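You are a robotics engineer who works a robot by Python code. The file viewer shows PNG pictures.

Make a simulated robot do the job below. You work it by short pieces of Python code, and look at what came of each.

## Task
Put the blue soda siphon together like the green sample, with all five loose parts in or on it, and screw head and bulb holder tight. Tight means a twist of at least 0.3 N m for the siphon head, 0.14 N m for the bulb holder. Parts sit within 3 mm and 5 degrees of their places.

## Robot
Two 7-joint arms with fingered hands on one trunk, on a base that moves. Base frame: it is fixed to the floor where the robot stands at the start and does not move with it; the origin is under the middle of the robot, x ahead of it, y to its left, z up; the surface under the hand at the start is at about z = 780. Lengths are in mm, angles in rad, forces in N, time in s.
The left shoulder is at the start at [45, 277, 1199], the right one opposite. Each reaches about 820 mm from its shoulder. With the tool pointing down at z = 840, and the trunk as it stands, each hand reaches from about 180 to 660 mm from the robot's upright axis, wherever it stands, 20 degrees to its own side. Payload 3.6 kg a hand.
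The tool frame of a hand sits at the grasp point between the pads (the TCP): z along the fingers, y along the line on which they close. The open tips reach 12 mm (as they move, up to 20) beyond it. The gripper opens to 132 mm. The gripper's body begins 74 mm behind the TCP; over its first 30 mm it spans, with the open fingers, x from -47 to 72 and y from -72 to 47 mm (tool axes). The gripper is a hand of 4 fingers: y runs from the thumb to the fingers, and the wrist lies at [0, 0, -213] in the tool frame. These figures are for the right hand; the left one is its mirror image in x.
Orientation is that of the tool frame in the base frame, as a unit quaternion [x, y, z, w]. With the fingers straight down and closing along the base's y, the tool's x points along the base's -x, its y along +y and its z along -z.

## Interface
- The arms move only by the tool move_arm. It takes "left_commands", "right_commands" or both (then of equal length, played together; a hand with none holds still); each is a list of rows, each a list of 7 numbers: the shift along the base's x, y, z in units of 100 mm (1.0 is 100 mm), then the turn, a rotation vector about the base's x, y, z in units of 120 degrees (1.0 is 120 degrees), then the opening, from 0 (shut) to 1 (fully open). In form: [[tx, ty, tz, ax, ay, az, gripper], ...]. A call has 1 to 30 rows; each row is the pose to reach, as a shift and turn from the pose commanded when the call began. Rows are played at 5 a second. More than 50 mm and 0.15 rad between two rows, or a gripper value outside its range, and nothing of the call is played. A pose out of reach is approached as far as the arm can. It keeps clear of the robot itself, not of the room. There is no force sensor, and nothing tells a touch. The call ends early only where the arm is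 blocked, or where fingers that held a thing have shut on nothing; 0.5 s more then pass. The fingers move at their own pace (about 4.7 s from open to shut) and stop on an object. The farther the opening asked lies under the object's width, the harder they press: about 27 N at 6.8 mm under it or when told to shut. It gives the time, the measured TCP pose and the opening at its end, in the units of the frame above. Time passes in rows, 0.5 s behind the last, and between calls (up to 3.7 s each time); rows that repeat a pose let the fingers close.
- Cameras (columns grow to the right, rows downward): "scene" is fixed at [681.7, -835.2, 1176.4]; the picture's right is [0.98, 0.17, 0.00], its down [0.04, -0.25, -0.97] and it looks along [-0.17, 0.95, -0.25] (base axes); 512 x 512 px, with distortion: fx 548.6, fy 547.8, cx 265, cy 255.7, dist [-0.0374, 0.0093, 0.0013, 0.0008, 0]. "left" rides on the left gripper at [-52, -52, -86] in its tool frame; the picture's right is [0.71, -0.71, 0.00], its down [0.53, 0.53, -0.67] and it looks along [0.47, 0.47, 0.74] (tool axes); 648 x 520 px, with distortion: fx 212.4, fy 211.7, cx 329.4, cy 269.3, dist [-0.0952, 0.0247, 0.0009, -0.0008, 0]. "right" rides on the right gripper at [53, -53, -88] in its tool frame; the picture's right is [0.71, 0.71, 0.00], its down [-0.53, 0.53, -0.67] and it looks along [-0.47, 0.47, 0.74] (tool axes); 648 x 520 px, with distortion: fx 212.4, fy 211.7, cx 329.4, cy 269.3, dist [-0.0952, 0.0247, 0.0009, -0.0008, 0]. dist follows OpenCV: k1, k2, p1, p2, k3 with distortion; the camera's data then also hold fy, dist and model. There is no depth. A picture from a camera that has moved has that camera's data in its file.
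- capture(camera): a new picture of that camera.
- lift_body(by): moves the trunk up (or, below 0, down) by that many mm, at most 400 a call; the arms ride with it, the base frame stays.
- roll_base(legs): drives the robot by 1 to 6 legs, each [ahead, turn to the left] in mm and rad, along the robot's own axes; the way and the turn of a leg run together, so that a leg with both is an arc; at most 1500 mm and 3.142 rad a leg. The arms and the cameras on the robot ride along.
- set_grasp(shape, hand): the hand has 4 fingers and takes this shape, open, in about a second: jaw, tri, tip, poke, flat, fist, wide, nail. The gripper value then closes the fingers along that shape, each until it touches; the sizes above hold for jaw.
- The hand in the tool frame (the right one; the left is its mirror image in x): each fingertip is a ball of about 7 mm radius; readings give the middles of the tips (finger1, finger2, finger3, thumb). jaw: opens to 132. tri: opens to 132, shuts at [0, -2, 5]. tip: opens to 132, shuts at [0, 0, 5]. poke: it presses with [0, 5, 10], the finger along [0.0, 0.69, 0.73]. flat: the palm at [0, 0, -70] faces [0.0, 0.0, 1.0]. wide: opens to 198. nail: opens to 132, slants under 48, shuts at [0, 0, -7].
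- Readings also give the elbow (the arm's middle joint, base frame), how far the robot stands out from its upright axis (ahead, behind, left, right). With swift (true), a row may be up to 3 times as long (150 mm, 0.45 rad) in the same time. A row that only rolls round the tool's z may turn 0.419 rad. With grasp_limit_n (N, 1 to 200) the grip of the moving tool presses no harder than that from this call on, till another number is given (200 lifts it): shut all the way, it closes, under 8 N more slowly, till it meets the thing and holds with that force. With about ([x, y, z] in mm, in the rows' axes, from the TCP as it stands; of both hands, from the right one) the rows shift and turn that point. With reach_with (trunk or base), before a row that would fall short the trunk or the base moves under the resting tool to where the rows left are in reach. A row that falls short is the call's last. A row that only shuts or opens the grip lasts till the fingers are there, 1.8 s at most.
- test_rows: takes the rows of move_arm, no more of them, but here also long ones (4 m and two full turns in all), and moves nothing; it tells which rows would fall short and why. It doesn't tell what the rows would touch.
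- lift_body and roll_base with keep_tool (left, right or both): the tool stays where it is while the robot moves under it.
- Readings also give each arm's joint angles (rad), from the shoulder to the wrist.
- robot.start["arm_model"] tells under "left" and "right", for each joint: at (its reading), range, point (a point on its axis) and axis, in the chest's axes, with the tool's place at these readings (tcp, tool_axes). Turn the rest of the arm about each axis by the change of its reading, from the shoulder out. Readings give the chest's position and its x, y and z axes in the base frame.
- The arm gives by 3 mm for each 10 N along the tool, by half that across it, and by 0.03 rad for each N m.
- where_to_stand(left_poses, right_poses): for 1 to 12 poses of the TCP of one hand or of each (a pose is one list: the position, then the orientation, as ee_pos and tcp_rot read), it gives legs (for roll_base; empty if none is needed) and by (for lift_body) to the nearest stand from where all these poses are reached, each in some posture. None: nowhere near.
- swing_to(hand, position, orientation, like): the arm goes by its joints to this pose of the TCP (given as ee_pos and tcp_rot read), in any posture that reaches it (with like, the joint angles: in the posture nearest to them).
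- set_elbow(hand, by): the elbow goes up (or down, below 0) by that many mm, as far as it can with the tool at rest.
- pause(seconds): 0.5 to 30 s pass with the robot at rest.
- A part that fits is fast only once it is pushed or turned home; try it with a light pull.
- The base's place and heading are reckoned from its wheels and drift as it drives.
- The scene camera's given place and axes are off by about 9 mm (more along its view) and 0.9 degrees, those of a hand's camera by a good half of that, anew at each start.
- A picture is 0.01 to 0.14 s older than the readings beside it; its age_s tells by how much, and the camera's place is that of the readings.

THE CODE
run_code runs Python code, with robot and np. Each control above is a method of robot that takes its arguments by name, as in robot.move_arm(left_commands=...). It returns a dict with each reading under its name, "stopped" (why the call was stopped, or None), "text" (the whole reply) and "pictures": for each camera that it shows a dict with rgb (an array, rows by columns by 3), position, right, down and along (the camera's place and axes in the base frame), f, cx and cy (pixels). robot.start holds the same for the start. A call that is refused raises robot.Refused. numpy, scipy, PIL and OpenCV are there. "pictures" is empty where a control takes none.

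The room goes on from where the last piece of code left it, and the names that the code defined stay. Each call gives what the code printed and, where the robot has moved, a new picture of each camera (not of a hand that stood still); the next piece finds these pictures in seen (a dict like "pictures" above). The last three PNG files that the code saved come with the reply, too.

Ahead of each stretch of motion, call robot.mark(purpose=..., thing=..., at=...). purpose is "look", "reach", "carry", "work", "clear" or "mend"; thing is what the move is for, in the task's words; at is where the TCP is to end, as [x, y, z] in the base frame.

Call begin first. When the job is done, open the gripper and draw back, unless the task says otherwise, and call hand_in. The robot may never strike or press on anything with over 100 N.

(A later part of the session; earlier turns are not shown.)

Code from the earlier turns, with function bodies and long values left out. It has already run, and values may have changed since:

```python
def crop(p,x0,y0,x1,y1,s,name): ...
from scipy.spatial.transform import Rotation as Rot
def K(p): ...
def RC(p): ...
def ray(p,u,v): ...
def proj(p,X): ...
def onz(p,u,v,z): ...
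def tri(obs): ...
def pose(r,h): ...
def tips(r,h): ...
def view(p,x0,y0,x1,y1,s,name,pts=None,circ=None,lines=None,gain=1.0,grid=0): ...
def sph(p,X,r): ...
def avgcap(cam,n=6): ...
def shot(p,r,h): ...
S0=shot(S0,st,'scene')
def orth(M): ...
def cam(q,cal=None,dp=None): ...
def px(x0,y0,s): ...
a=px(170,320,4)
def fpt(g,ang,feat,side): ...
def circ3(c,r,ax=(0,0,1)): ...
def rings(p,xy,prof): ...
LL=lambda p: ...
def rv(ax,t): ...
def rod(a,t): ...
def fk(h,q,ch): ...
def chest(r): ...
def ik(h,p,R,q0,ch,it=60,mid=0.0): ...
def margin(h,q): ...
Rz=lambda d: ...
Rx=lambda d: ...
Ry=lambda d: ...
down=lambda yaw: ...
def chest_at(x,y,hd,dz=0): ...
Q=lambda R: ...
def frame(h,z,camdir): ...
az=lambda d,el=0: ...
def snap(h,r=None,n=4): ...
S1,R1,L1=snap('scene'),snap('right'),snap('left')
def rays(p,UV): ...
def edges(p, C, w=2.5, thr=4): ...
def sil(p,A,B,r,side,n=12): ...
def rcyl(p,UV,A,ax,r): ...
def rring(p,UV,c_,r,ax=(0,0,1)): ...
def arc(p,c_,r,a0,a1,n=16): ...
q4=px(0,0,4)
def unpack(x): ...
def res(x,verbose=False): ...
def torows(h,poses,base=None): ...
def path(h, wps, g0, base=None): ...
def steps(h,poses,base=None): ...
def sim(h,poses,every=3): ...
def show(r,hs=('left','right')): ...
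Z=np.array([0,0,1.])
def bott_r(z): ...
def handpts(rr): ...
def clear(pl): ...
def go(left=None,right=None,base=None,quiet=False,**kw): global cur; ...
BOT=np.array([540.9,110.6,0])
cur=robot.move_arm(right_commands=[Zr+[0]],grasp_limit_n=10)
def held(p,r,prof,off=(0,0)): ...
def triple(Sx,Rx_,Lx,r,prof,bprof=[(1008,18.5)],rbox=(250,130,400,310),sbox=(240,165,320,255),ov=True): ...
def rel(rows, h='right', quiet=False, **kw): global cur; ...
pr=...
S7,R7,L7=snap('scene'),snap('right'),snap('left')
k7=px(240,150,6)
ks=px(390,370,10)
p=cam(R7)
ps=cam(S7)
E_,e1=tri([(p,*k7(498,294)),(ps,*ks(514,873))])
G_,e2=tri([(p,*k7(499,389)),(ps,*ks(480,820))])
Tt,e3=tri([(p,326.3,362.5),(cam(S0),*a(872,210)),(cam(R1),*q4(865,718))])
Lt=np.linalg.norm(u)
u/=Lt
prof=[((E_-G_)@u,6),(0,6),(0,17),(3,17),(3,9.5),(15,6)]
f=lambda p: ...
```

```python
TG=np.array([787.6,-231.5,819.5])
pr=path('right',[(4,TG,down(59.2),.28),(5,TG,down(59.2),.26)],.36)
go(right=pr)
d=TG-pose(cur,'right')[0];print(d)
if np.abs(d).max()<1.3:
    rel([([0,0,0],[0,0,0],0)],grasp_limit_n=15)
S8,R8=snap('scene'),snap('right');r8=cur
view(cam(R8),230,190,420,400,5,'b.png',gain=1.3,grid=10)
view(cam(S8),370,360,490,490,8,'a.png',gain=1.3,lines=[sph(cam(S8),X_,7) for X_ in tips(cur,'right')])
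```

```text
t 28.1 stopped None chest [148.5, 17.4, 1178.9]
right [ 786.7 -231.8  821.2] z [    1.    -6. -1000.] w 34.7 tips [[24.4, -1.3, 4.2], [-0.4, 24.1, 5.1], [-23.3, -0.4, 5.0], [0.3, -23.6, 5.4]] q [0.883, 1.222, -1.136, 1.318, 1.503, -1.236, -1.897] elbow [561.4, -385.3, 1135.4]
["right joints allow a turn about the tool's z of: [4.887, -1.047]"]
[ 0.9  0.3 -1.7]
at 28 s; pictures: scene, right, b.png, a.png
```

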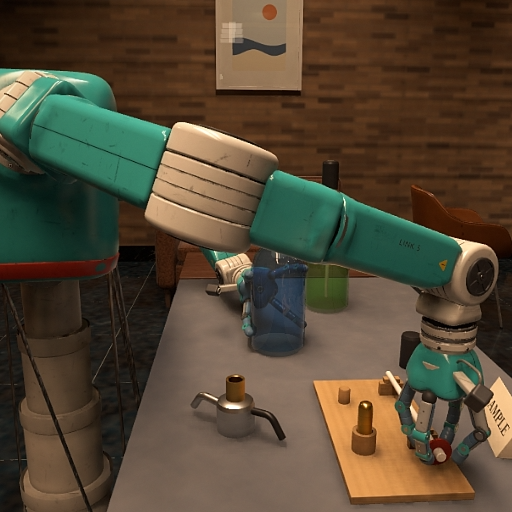

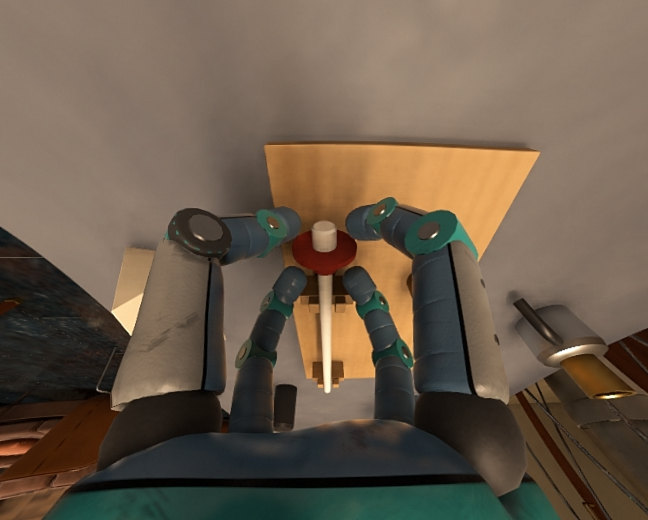

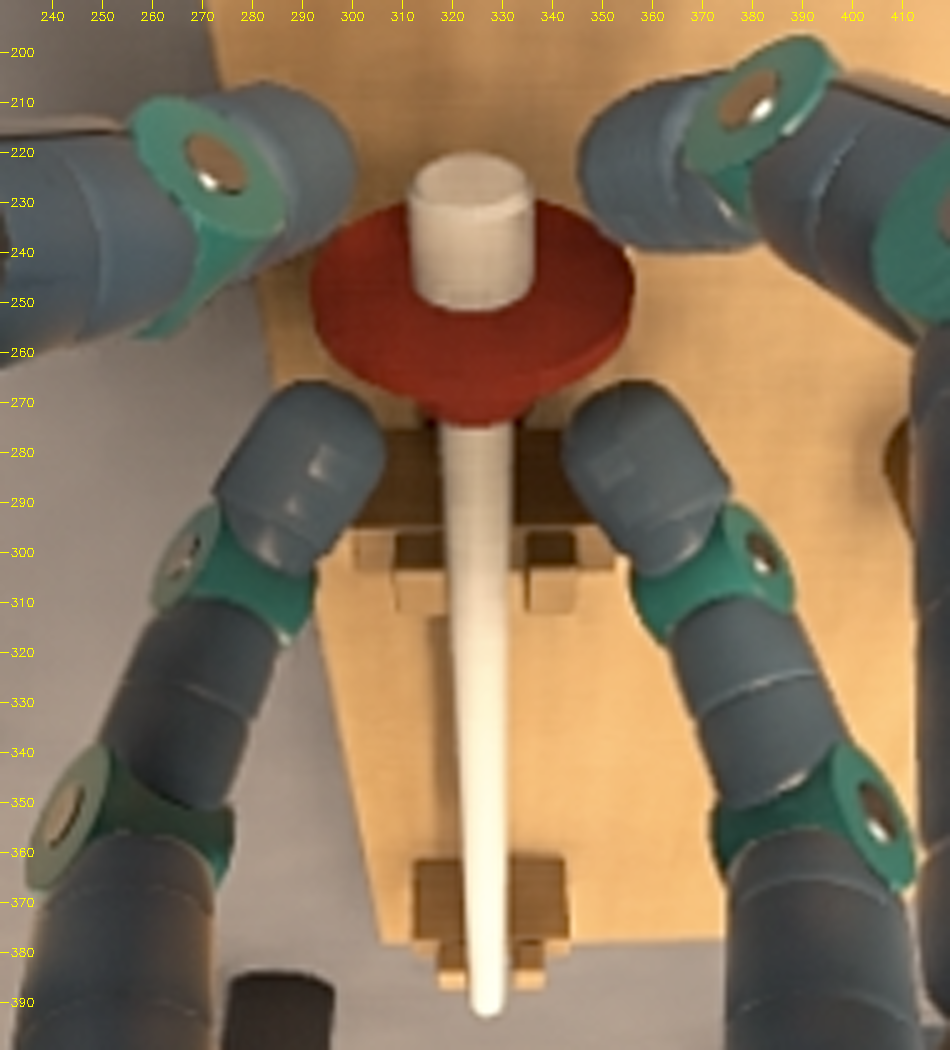

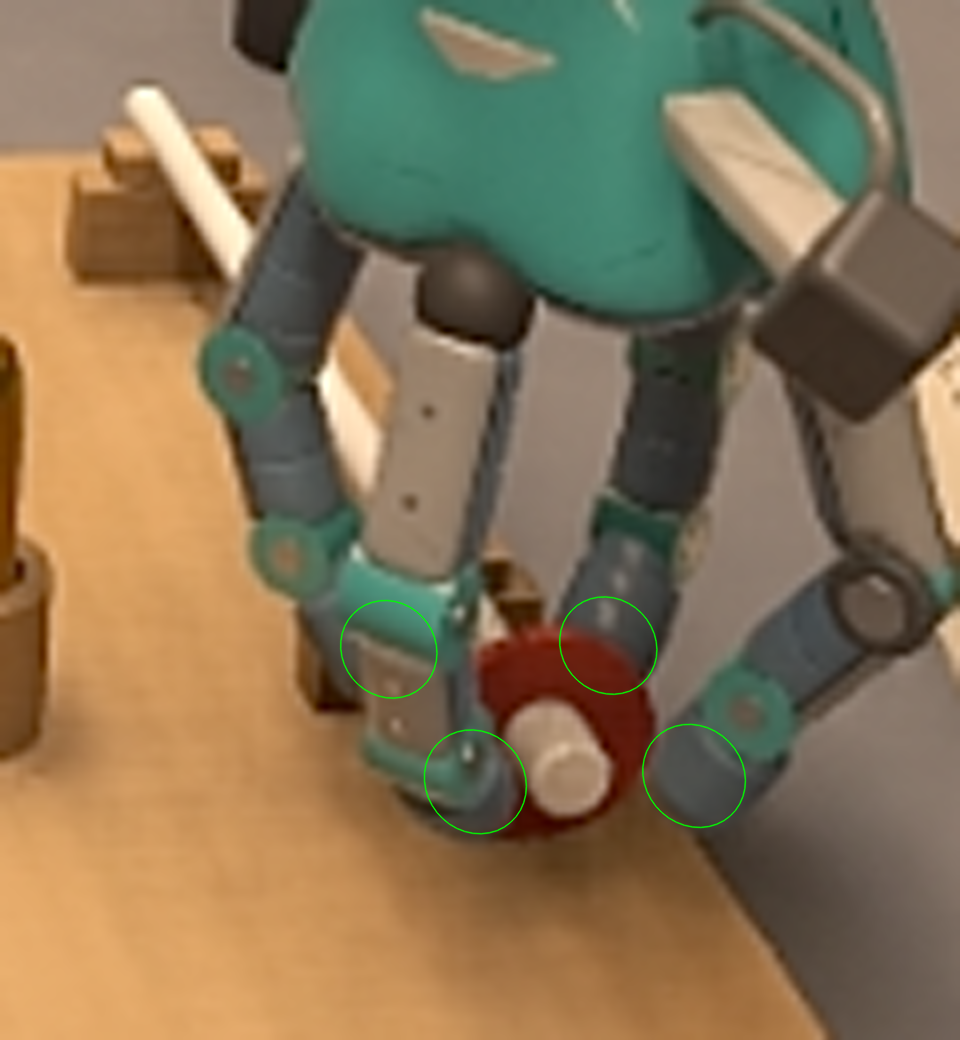

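```python
rel([([0,0,-1.3],[0,0,0],.24),([0,0,-1.3],[0,0,0],0)],grasp_limit_n=15)
S8,R8=snap('scene'),snap('right');r8=cur
view(cam(R8),230,190,420,400,5,'b.png',gain=1.3,grid=10)
view(cam(S8),370,360,490,490,8,'a.png',gain=1.3,lines=[sph(cam(S8),X_,7) for X_ in tips(cur,'right')])
```

```text
t 29.8 stopped None chest [148.5, 17.4, 1178.9]
right [ 787.8 -231.7  819.5] z [    1.    -6. -1000.] w 17.3 tips [[13.8, 0.5, 4.7], [-0.4, 15.2, 3.9], [-14.4, -0.2, 3.8], [0.7, -13.8, 5.0]] q [0.88, 1.218, -1.138, 1.314, 1.501, -1.232, -1.897] elbow [561.0, -386.2, 1133.1]
["right joints allow a turn about the tool's z of: [4.887, -1.047]"]
left [538.3, 113.9, 869.7] 140.0
at 30 s; pictures: scene, right, b.png, a.png
```

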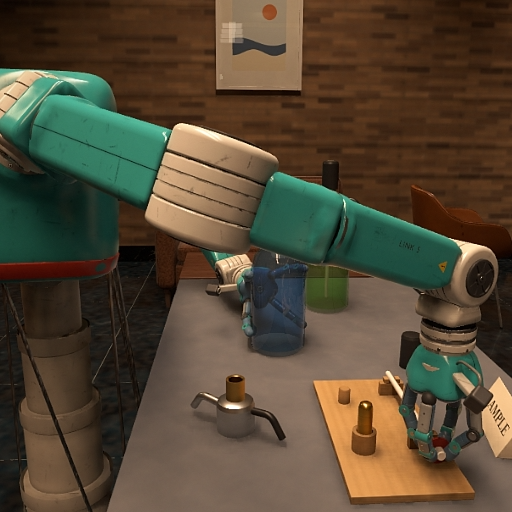

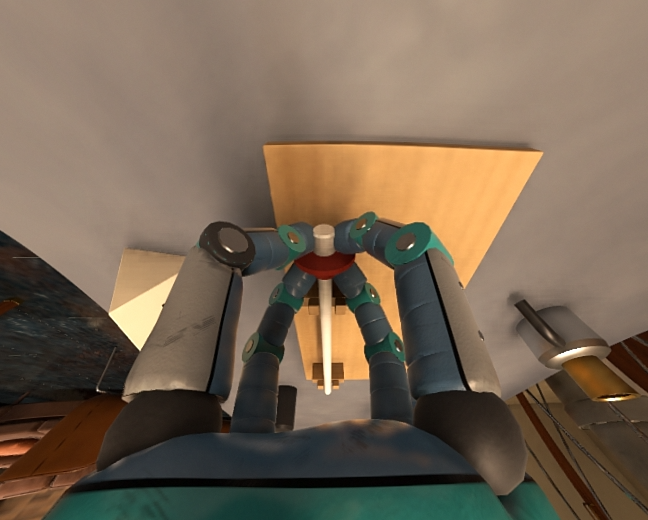

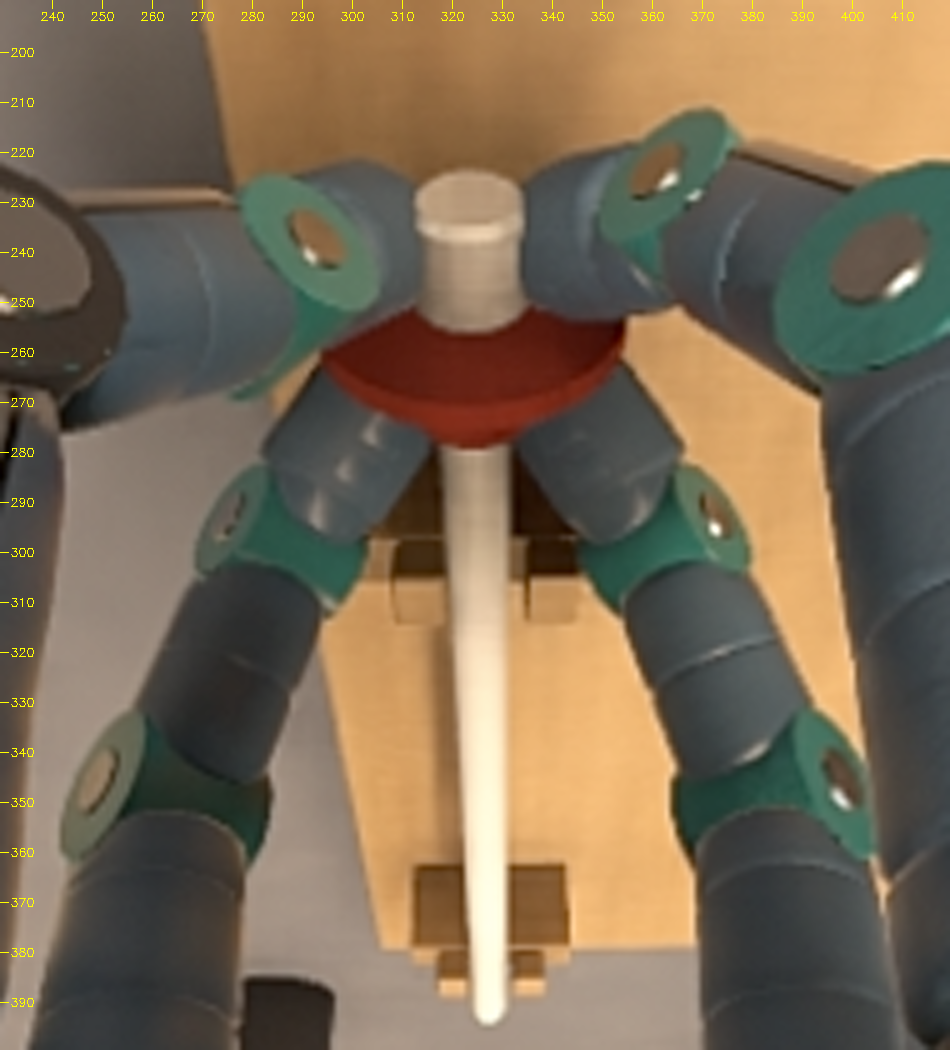

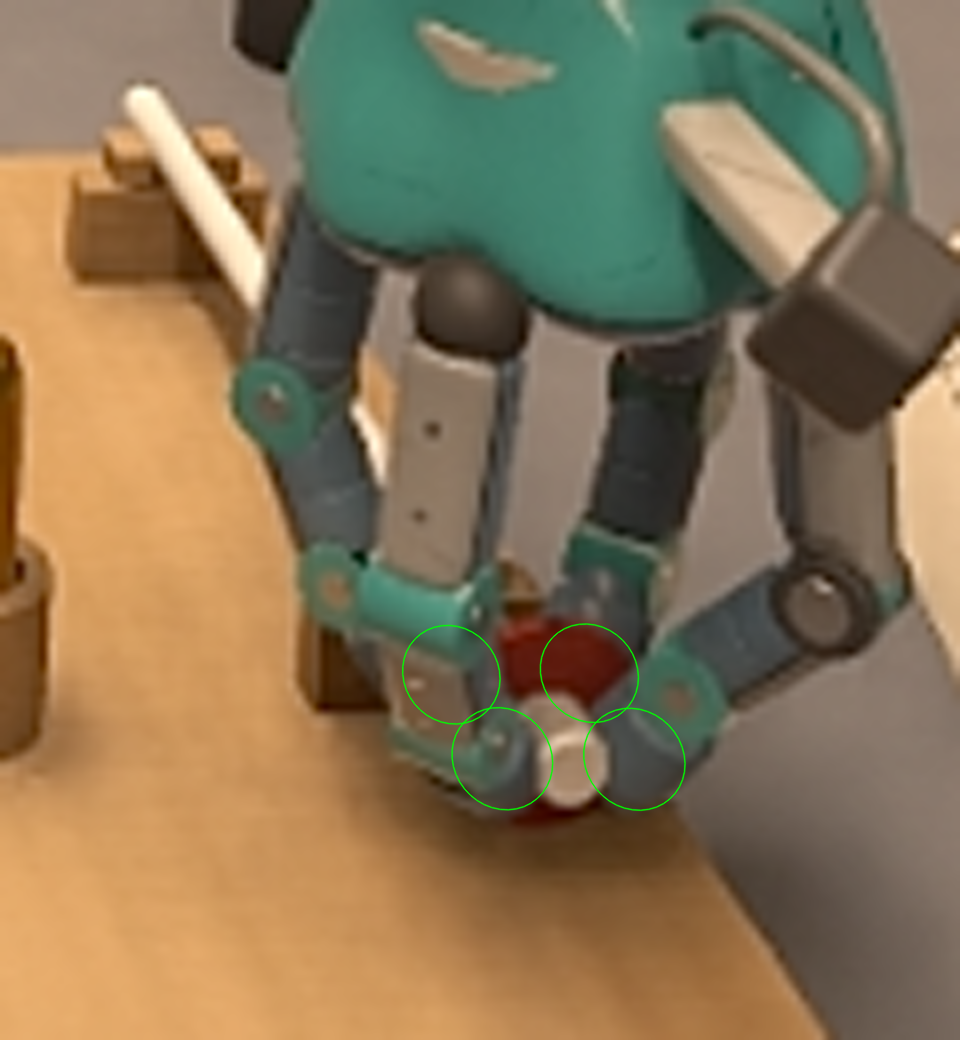

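```python
robot.mark(purpose='carry',thing='riser tube',at=[543,106,1041])
rel([([0,0,z],[0,0,0],0) for z in(6,16,32,55,75)])
PH=118;RT=frame('right',az(PH),Z)
def tubepath(n=26):
    p0,R0_=pose(cur,'right');Rend0=rv(az(PH+90),np.pi/2)@RT   # un-tilted end orientation
    w=Rot.from_matrix(Rend0@R0_.T).as_rotvec();pe=BOT-5*az(PH)
    Pp=path('right',[(10,np.array([735,-135,1090]),R0_,0),(20,pe+[45,-45,1238],R0_,0),(n,pe+1240*Z,R0_,0),(n+2,pe+1232*Z,R0_,0)],0)
    out=[]
    for k,(p,_,_) in enumerate(Pp):
        t=min(1,(k+1)/n);t=t-.12*np.sin(2*np.pi*t)/(2*np.pi)
        out.append((p,rv(az(PH+90),-np.pi/2*t)@Rot.from_rotvec(w*t).as_matrix()@R0_,0))
    print(np.degrees(w));return out
pr=tubepath();print(steps('right',pr),pr[-1][1]-RT);sim('right',pr)
ut=np.array([-1,1,0])/2**.5
print(np.array([p+R@(205*ut+5*Z) for p,R,_ in pr])[::2])
pr2=[(pr[-1][0]-k*Z,RT,0) for k in(100,190)]
print(robot.test_rows(right_commands=torows('right',pr+pr2))['text'])
```

```text
t 31.3 stopped None chest [148.5, 17.4, 1178.9]
right [ 786.5 -230.6  893.9] z [    2.    -3. -1000.] w 17.3 tips [[14.0, -0.1, 3.1], [-0.4, 15.2, 3.9], [-14.4, -0.2, 3.8], [0.0, -12.7, 4.9]] q [0.958, 1.319, -1.08, 1.421, 1.552, -1.37, -1.868] elbow [559.9, -399.2, 1167.7]
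["right joints allow a turn about the tool's z of: [4.887, -1.047]"]
left [538.3, 113.9, 869.7] 139.2
[   0.2    -0.27 -166.23]
(np.float64(34.68817083424905), 0.14197091137328077) [[ 0.  0.  0.]
 [ 0.  0. -0.]
 [ 0. -0.  0.]]
0 [ 785.74 -229.08  897.87] 0 [ 0.95  1.32 -1.07  1.39  1.61 -1.36 -1.81] [ 556.63 -398.8  1167.74]
3 [ 775.69 -209.29  946.73] 0 [ 0.99  1.36 -1.01  1.38  1.8  -1.43 -1.56] [ 554.04 -403.68 1184.27]
6 [ 757.33 -174.55 1022.85] 0 [ 1.09  1.4  -0.96  1.4   2.   -1.53 -1.2 ] [ 553.31 -403.97 1207.98]
9 [ 735. -135. 1090.] 0 [ 1.16  1.41 -0.92  1.4   2.2  -1.58 -0.78] [ 554.57 -400.26 1223.23]
12 [ 698.18  -80.32 1146.38] 0 [ 1.19  1.4  -0.85  1.49  2.38 -1.52 -0.27] [ 556.5  -396.69 1227.86]
15 [ 646.5   -10.6  1201.23] 0 [ 1.18  1.34 -0.73  1.65  2.49 -1.35  0.3 ] [ 565.49 -384.27 1221.29]
18 [ 599.5    48.37 1234.89] 0 [ 1.12  1.22 -0.59  1.79  2.48 -1.14  0.81] [ 579.31 -362.57 1195.46]
21 [ 567.99   82.15 1239.06] 0 [ 1.    1.08 -0.47  1.9   2.41 -0.98  1.21] [ 585.05 -343.82 1149.09]
24 [ 545.24  104.3  1239.94] 0 [ 0.89  0.94 -0.39  1.98  2.32 -0.86  1.54] [ 582.52 -322.44 1100.6 ]
27 [ 543.25  106.19 1232.  ] 0 [ 0.81  0.83 -0.31  1.99  2.23 -0.89  1.67] [ 574.05 -307.85 1065.02]
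[[ 755.08  -26.37  902.39]
 [ 790.99  -14.53  948.25]
 [ 824.45   -4.26 1006.13]
 [ 854.75    1.53 1062.3 ]
 [ 879.61    1.07 1103.01]
 [ 893.72   -3.22 1119.4 ]
 [ 884.28    3.19 1125.26]
 [ 852.07   19.95 1122.33]
 [ 802.83   42.63 1110.95]
 [ 745.05   64.55 1091.35]
 [ 686.46   79.87 1064.6 ]
 [ 624.11   96.35 1045.23]
 [ 565.76  108.57 1035.95]
 [ 540.9   110.6  1031.  ]]
every row is in reach
right fingertips at the last pose, as now bent (base frame): [[551.0, 113.0, 1052.0], [552.0, 113.0, 1032.0], [534.0, 104.0, 1032.0], [534.0, 105.0, 1051.0]]
at 31 s; pictures: scene, right
```

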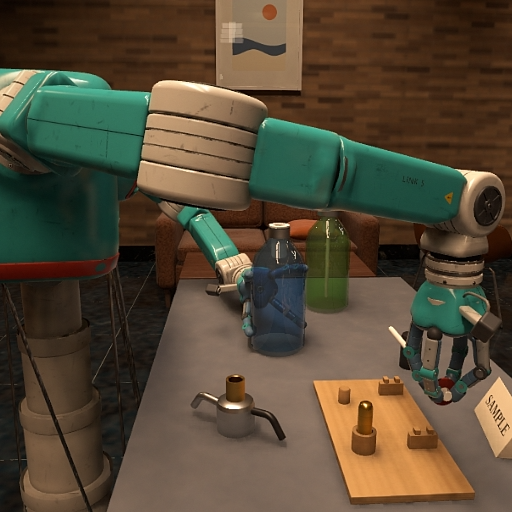

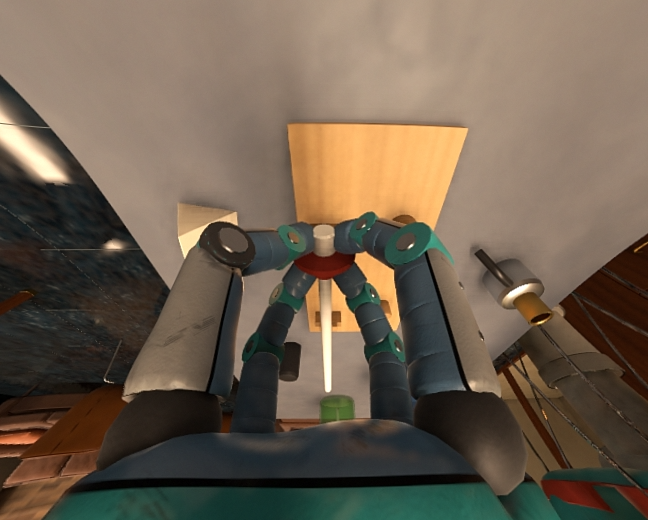

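```python
go(right=pr)
S9,R9,L9=snap('scene'),snap('right'),snap('left');r9=cur
def tubeview(Sx,Rx_,Lx):
    t,R=pose(cur,'right');ln=np.array([t+R@(s*ut+5*Z) for s in np.linspace(0,205,20)])
    f=lambda p:[proj(p,ln[-8:] if p['cam']=='left' else ln)]+rings(p,BOT,[(1009.5,18.3),(1009.5,10.2)])
    p=cam(Sx);view(p,220,80,340,260,6,'a.png',lines=f(p),gain=1.7,grid=10)
    p=cam(Rx_);view(p,270,300,390,440,7,'b.png',lines=f(p),gain=1.3,grid=10)
    p=cam(Lx);view(p,0,200,160,340,6,'c.png',lines=f(p),gain=1.6,grid=20)
tubeview(S9,R9,L9)
```

```text
t 37.4 stopped None chest [149.3, 18.7, 1179.0]
right [ 544.8  105.1 1232.2] z [-465.  885.    3.] w 17.7 tips [[14.0, -0.1, 3.1], [-0.4, 15.2, 3.9], [-14.4, -0.2, 3.8], [0.0, -12.7, 4.9]] q [0.894, 1.026, -0.501, 2.004, 2.503, -0.733, 1.461] elbow [579.4, -343.0, 1118.3]
["right joints allow a turn about the tool's z of: [1.745, -4.887]"]
at 37 s; pictures: scene, right, a.png, b.png, c.png
```

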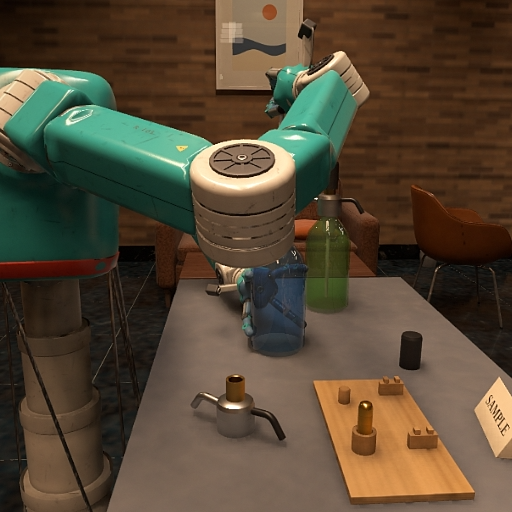

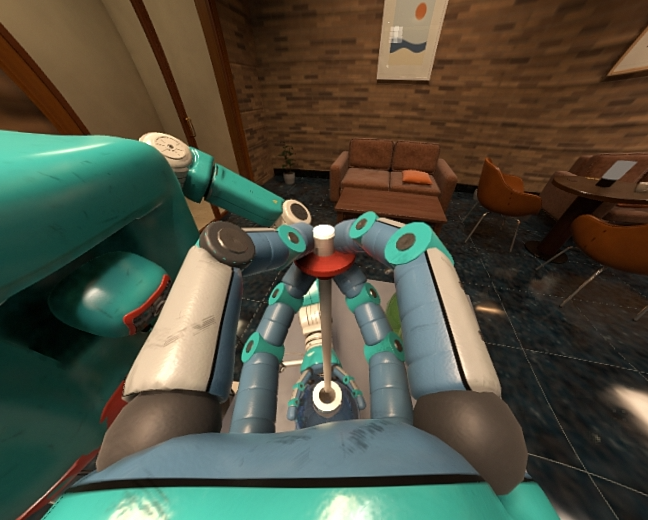

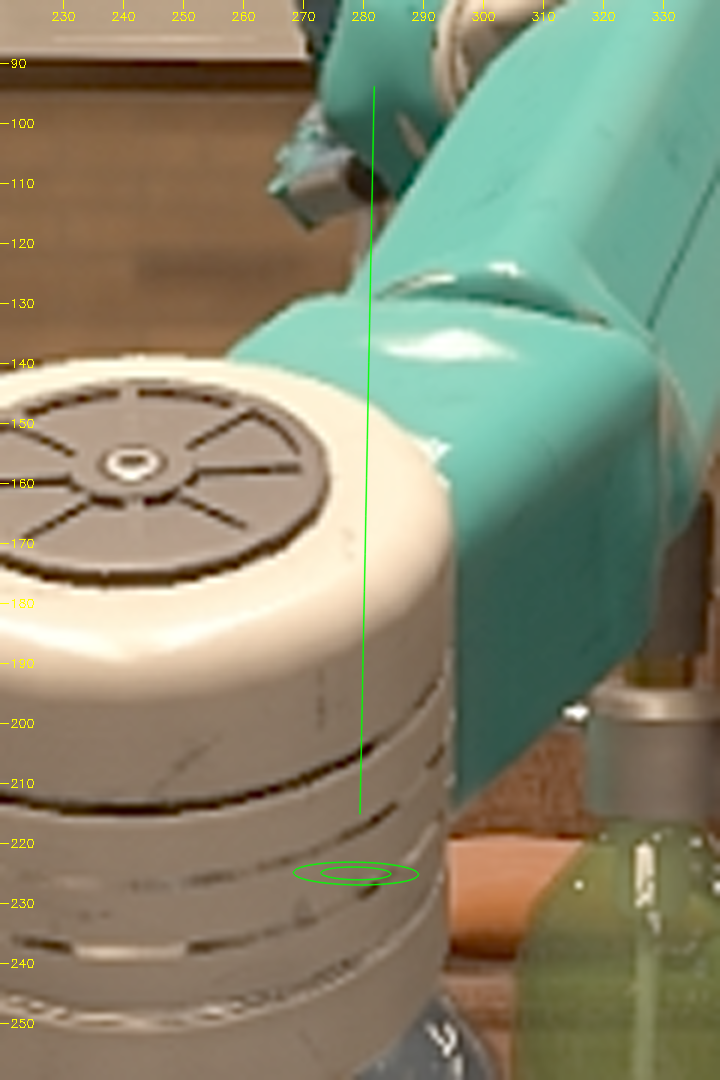

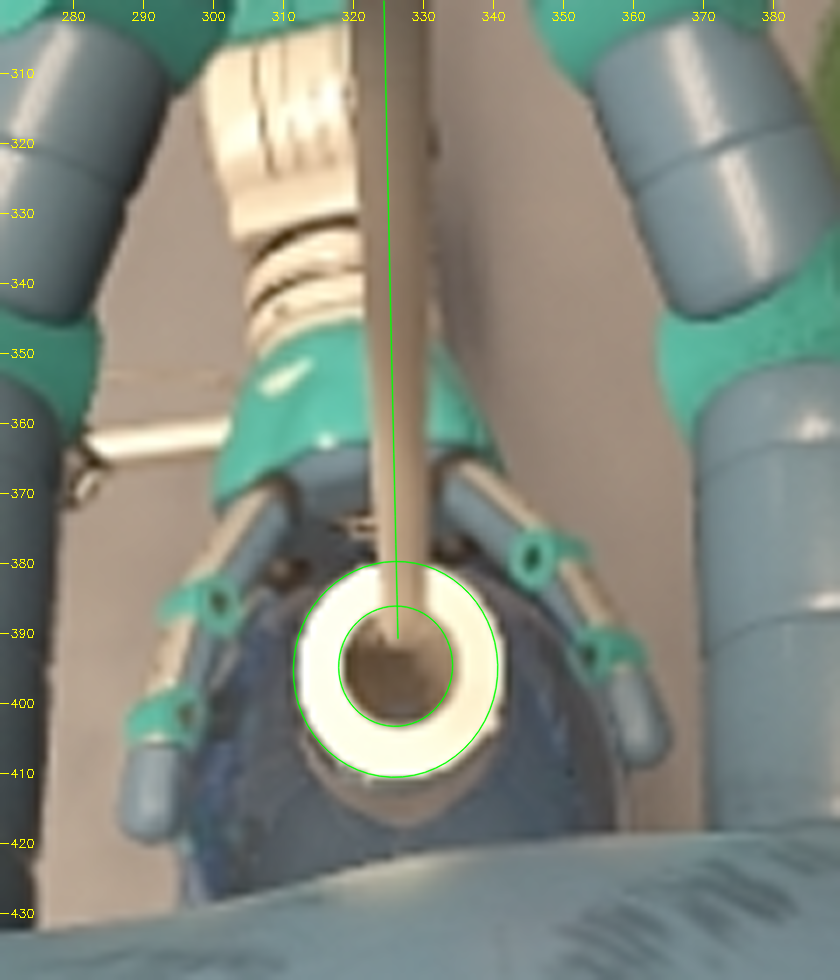

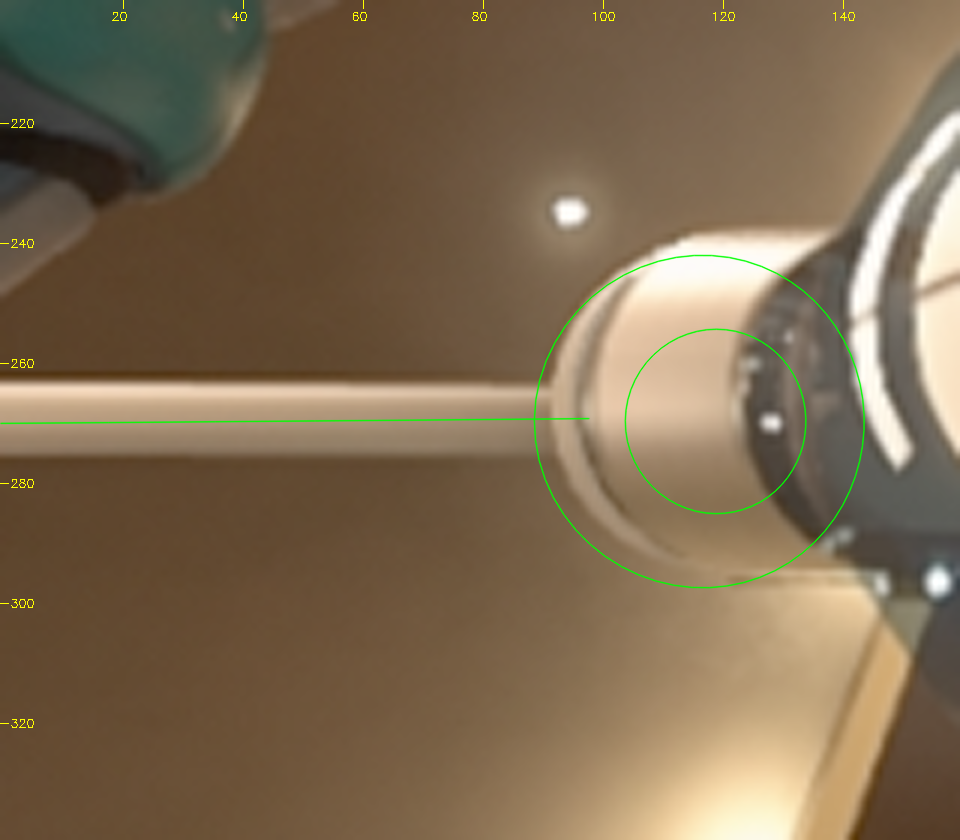

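```python
rel([([-.8,-1.4,z],[0,0,0],0) for z in(-3,-10,-20,-33,-48,-63,-78,-96,-118,-140,-160,-176,-186,-190)])
S10,R10,L10=snap('scene'),snap('right'),snap('left');r10=cur
p=cam(L10);view(p,0,170,240,370,5,'c.png',gain=1.6,grid=20)
p=cam(R10);view(p,230,200,420,400,5,'b.png',gain=1.4,grid=20,lines=rings(p,BOT,[(1009.5,18.3)]))
```

```text
t 40.7 stopped None chest [148.6, 18.6, 1178.8]
right [ 544.2  103.2 1042.1] z [-465.  885.    3.] w 17.8 tips [[14.0, -0.1, 3.1], [-0.4, 15.2, 3.9], [-14.4, -0.2, 3.8], [0.0, -12.7, 4.9]] q [0.524, 0.836, -0.581, 1.89, 2.395, -0.841, 1.04] elbow [522.8, -346.9, 1003.9]
["right joints allow a turn about the tool's z of: [2.269, -4.363]"]
left [538.4, 113.9, 869.7] 140.2
at 41 s; pictures: scene, right, c.png, b.png
```

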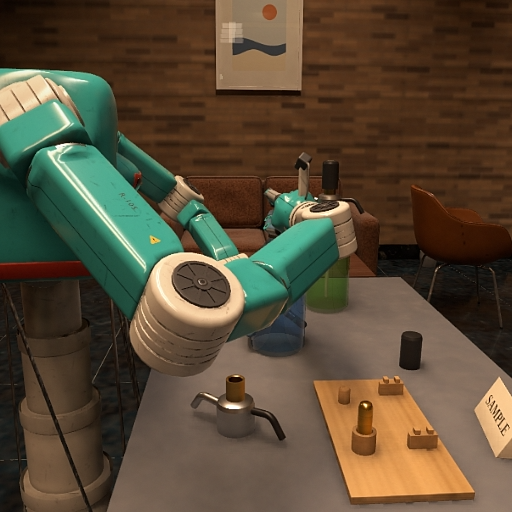

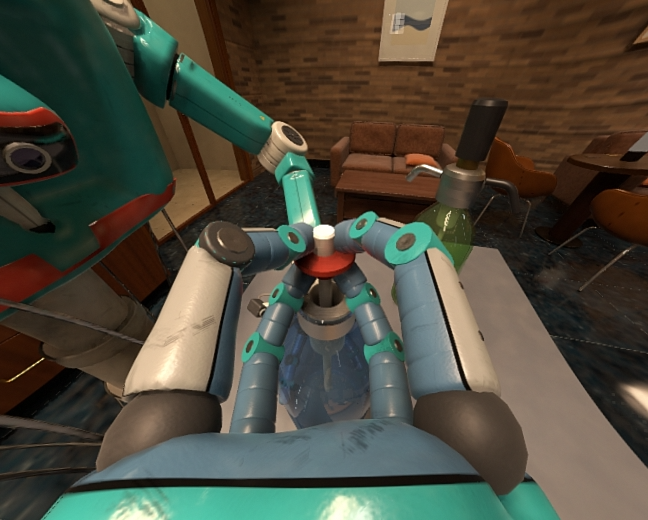

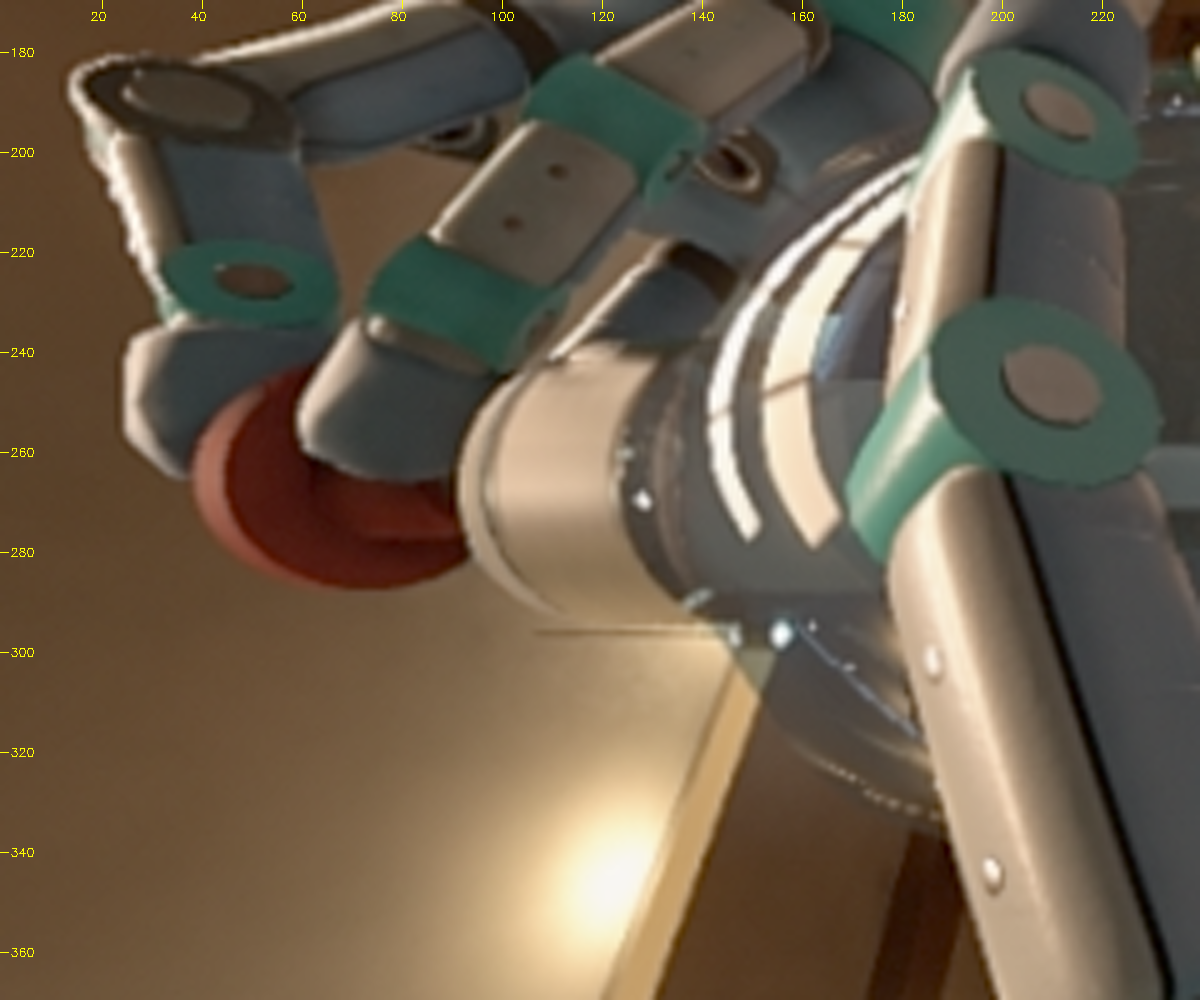

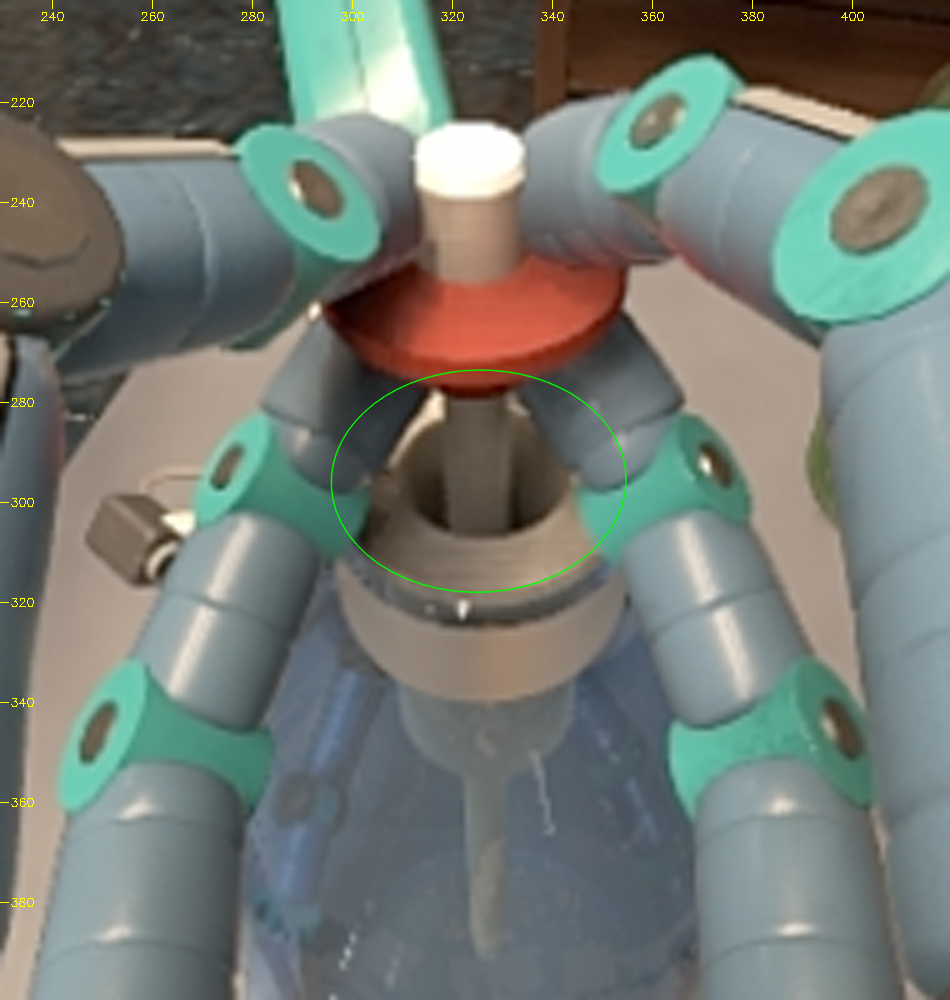

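```python
robot.mark(purpose='clear',thing='riser tube',at=[543,106,1041])
rel([([-.4,1.6,0],[0,0,0],.17),([-.4,1.6,0],[0,0,0],.53)])
S11,R11,L11=snap('scene'),snap('right'),snap('left');r11=cur
p=cam(L11);view(p,0,170,440,370,3,'c.png',gain=1.6,grid=20)
p=cam(R11);view(p,230,200,420,420,5,'b.png',gain=1.4,grid=20,lines=rings(p,BOT,[(1012.5,16.3)]))
```

```text
t 42.4 stopped None chest [148.5, 18.6, 1178.8]
right [ 542.2  104.4 1043.5] z [-466.  885.    3.] w 69.5 tips [[40.3, 0.2, 4.2], [-0.4, 41.5, 5.1], [-41.3, 0.2, 4.6], [-0.4, -42.5, 5.5]] q [0.525, 0.834, -0.583, 1.89, 2.393, -0.838, 1.04] elbow [524.7, -347.5, 1006.0]
["right joints allow a turn about the tool's z of: [2.269, -4.363]"]
left [538.3, 114.1, 869.8] 140.1
at 42 s; pictures: scene, right, c.png, b.png
```

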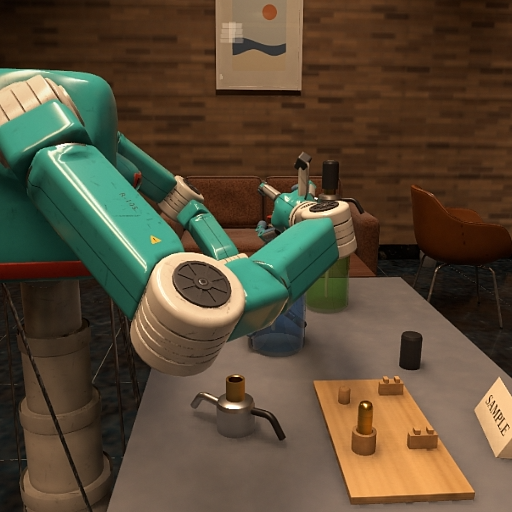

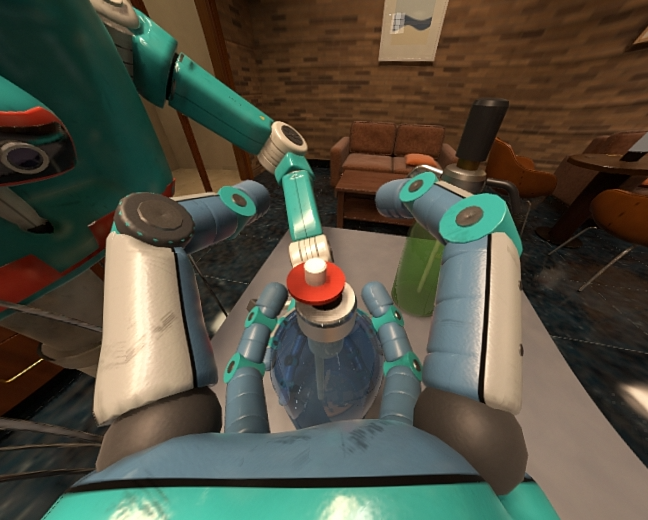

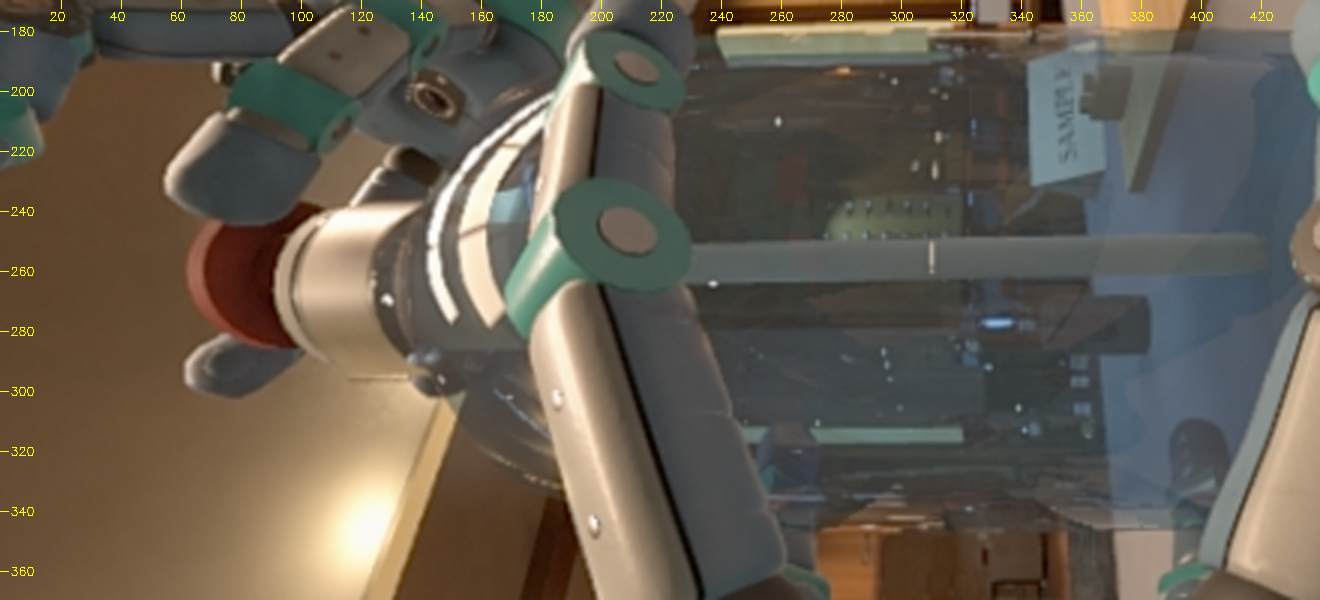

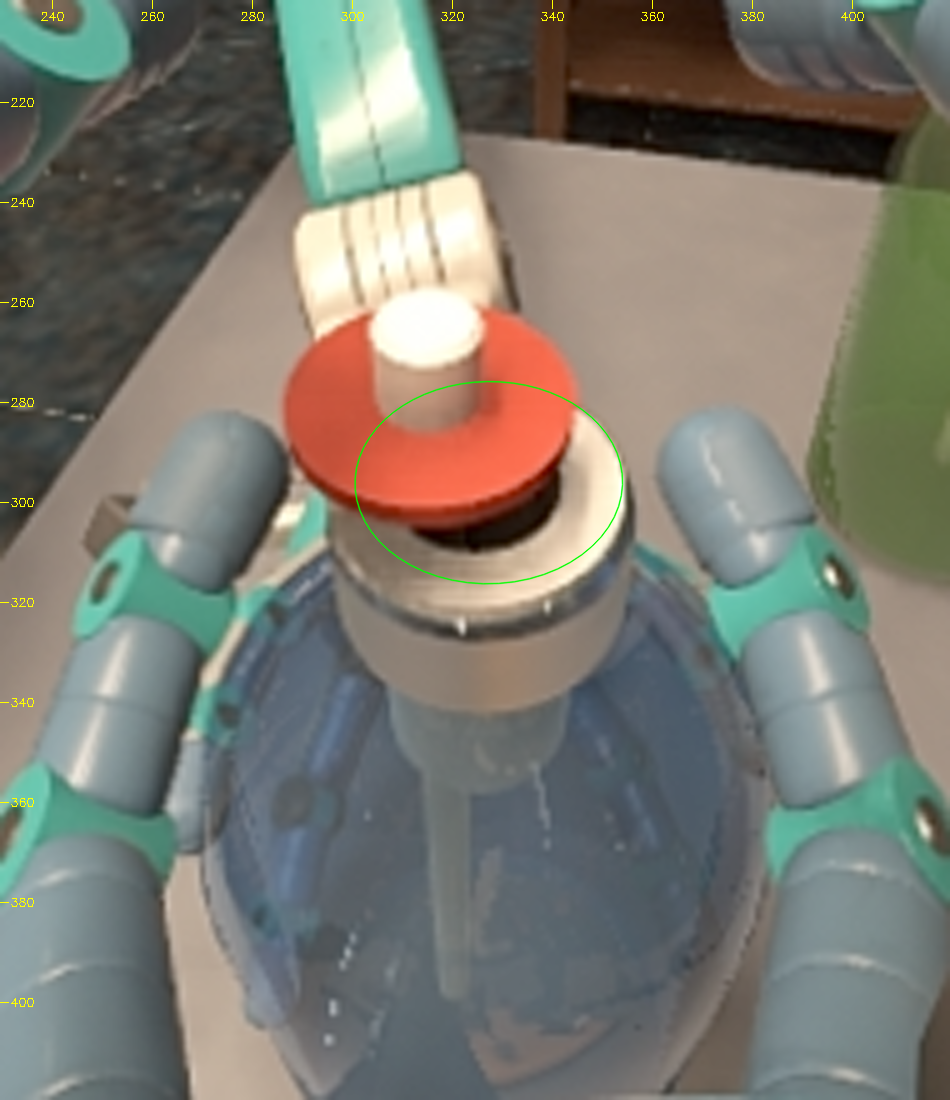

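```python
p=cam(R11);k=px(230,200,5)
def lcam(Lx):
    # left camera, shifted so the neck falls on BOT
    return cam(Lx,dp=np.array([-.6,2.2,0.6,0,0,0]))
for z in(1022.5,1024.5,1026.5):
    print(z,onz(p,*k(431,403),z)-BOT,onz(p,*k(427,326),z+11.5)-BOT)
pl_=lcam(L11)
G2=onz(p,*k(431,403),1024.5)
f=lambda p:rings(p,G2,[(1024.5,16.3),(1021.5,16.3),(1036,5.8)])+rings(p,BOT,[(1009.5,18.3)])+[sph(p,X_,7) for X_ in tips(cur,'right')[1:3]]
view(p,240,240,400,360,6,'a.png',lines=f(p));view(pl_,30,190,170,320,7,'b.png',lines=f(pl_),gain=1.5)
print(tips(cur,'right')-BOT)
```

```text
1022.5 [  -6.9    -1.19 1022.5 ] [  -7.12   -0.71 1034.  ]
1024.5 [  -5.81   -2.89 1024.5 ] [  -5.86   -2.67 1036.  ]
1026.5 [  -4.73   -4.59 1026.5 ] [  -4.61   -4.64 1038.  ]
[[  24.79   10.83 1071.78]
 [  24.53   11.88 1013.8 ]
 [ -26.67  -15.65 1014.25]
 [ -27.99  -15.49 1073.37]]
at 42 s; pictures: a.png, b.png
```

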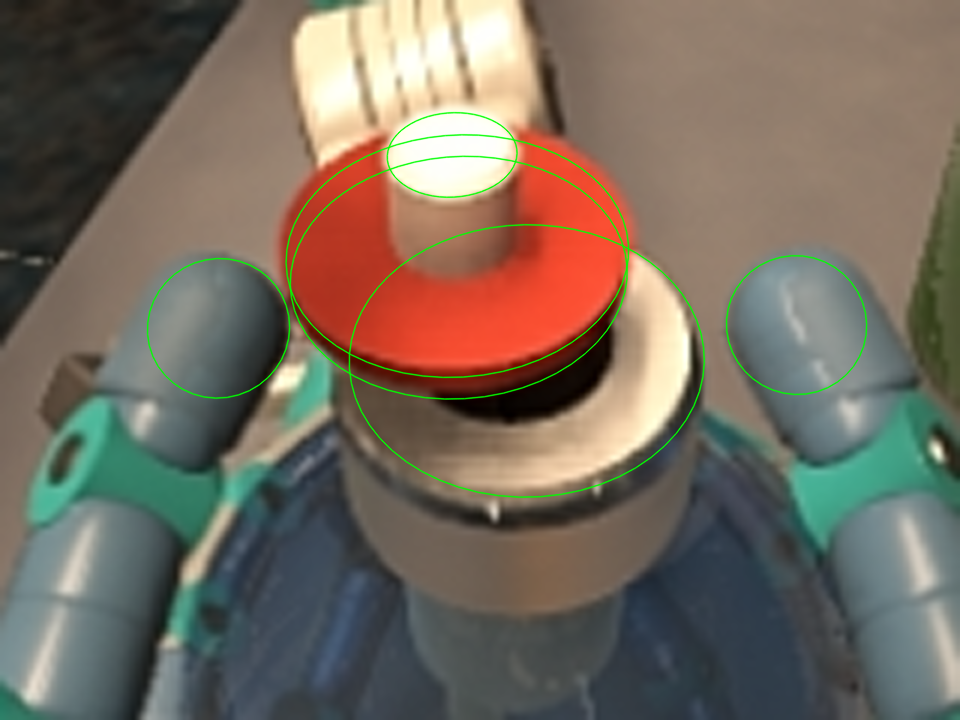

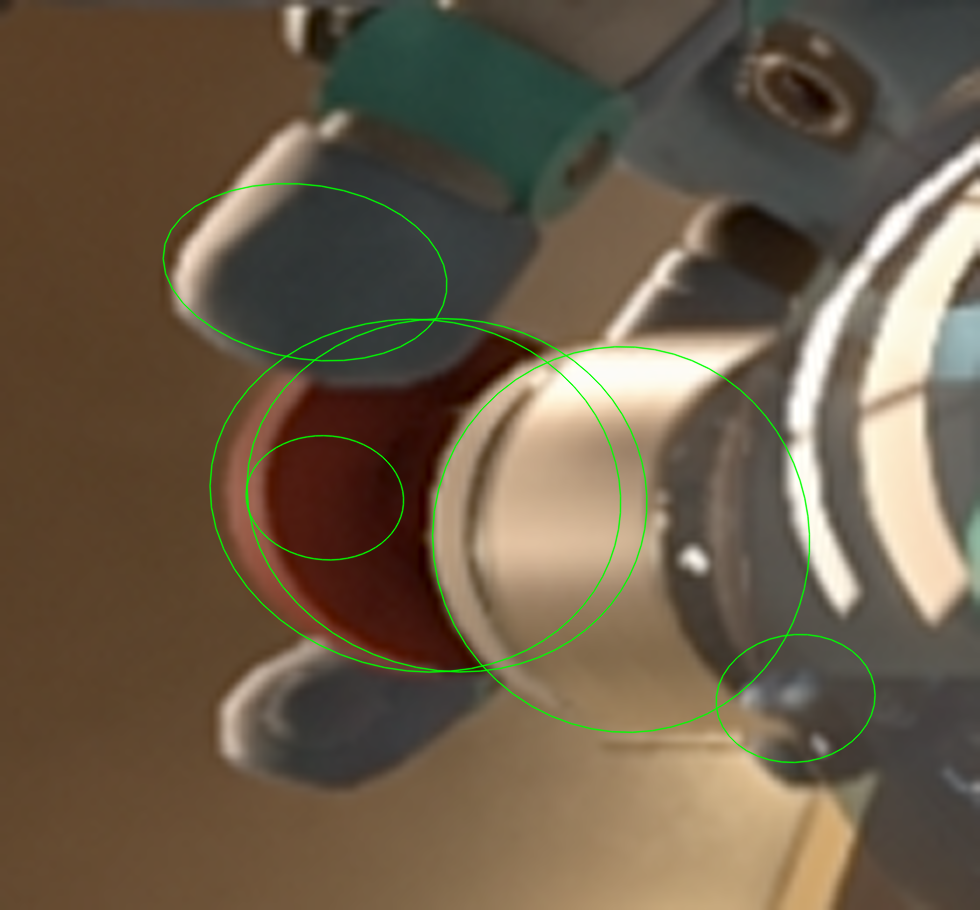

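```python
robot.mark(purpose='mend',thing='riser tube',at=[547,108,1053])
e=az(28);f_=az(118)
rel([(s*e+1*f_+z*Z,[0,0,0],.53) for s,z in[(-2.5,3),(-2.5,9),(0,9.5),(2,9.5),(4,9.5),(6,9.5)]])
S12,R12,L12=snap('scene'),snap('right'),snap('left');r12=cur
p=lcam(L12);view(p,0,170,480,370,3,'c.png',gain=1.6,grid=20)
p=cam(R12);view(p,230,200,420,420,5,'b.png',gain=1.4,grid=20,lines=rings(p,BOT,[(1012.5,16.3)]))
```

```text
t 44.1 stopped None chest [148.7, 18.5, 1178.8]
right [ 547.5  110.1 1051.8] z [-465.  885.    3.] w 69.6 tips [[40.3, 0.2, 4.2], [-0.4, 41.5, 5.1], [-41.3, 0.2, 4.6], [-0.4, -42.5, 5.5]] q [0.553, 0.833, -0.581, 1.88, 2.393, -0.838, 1.063] elbow [530.1, -340.7, 1009.6]
["right joints allow a turn about the tool's z of: [2.269, -4.363]"]
left [538.4, 113.8, 869.8] 140.2
at 44 s; pictures: scene, right, c.png, b.png
```

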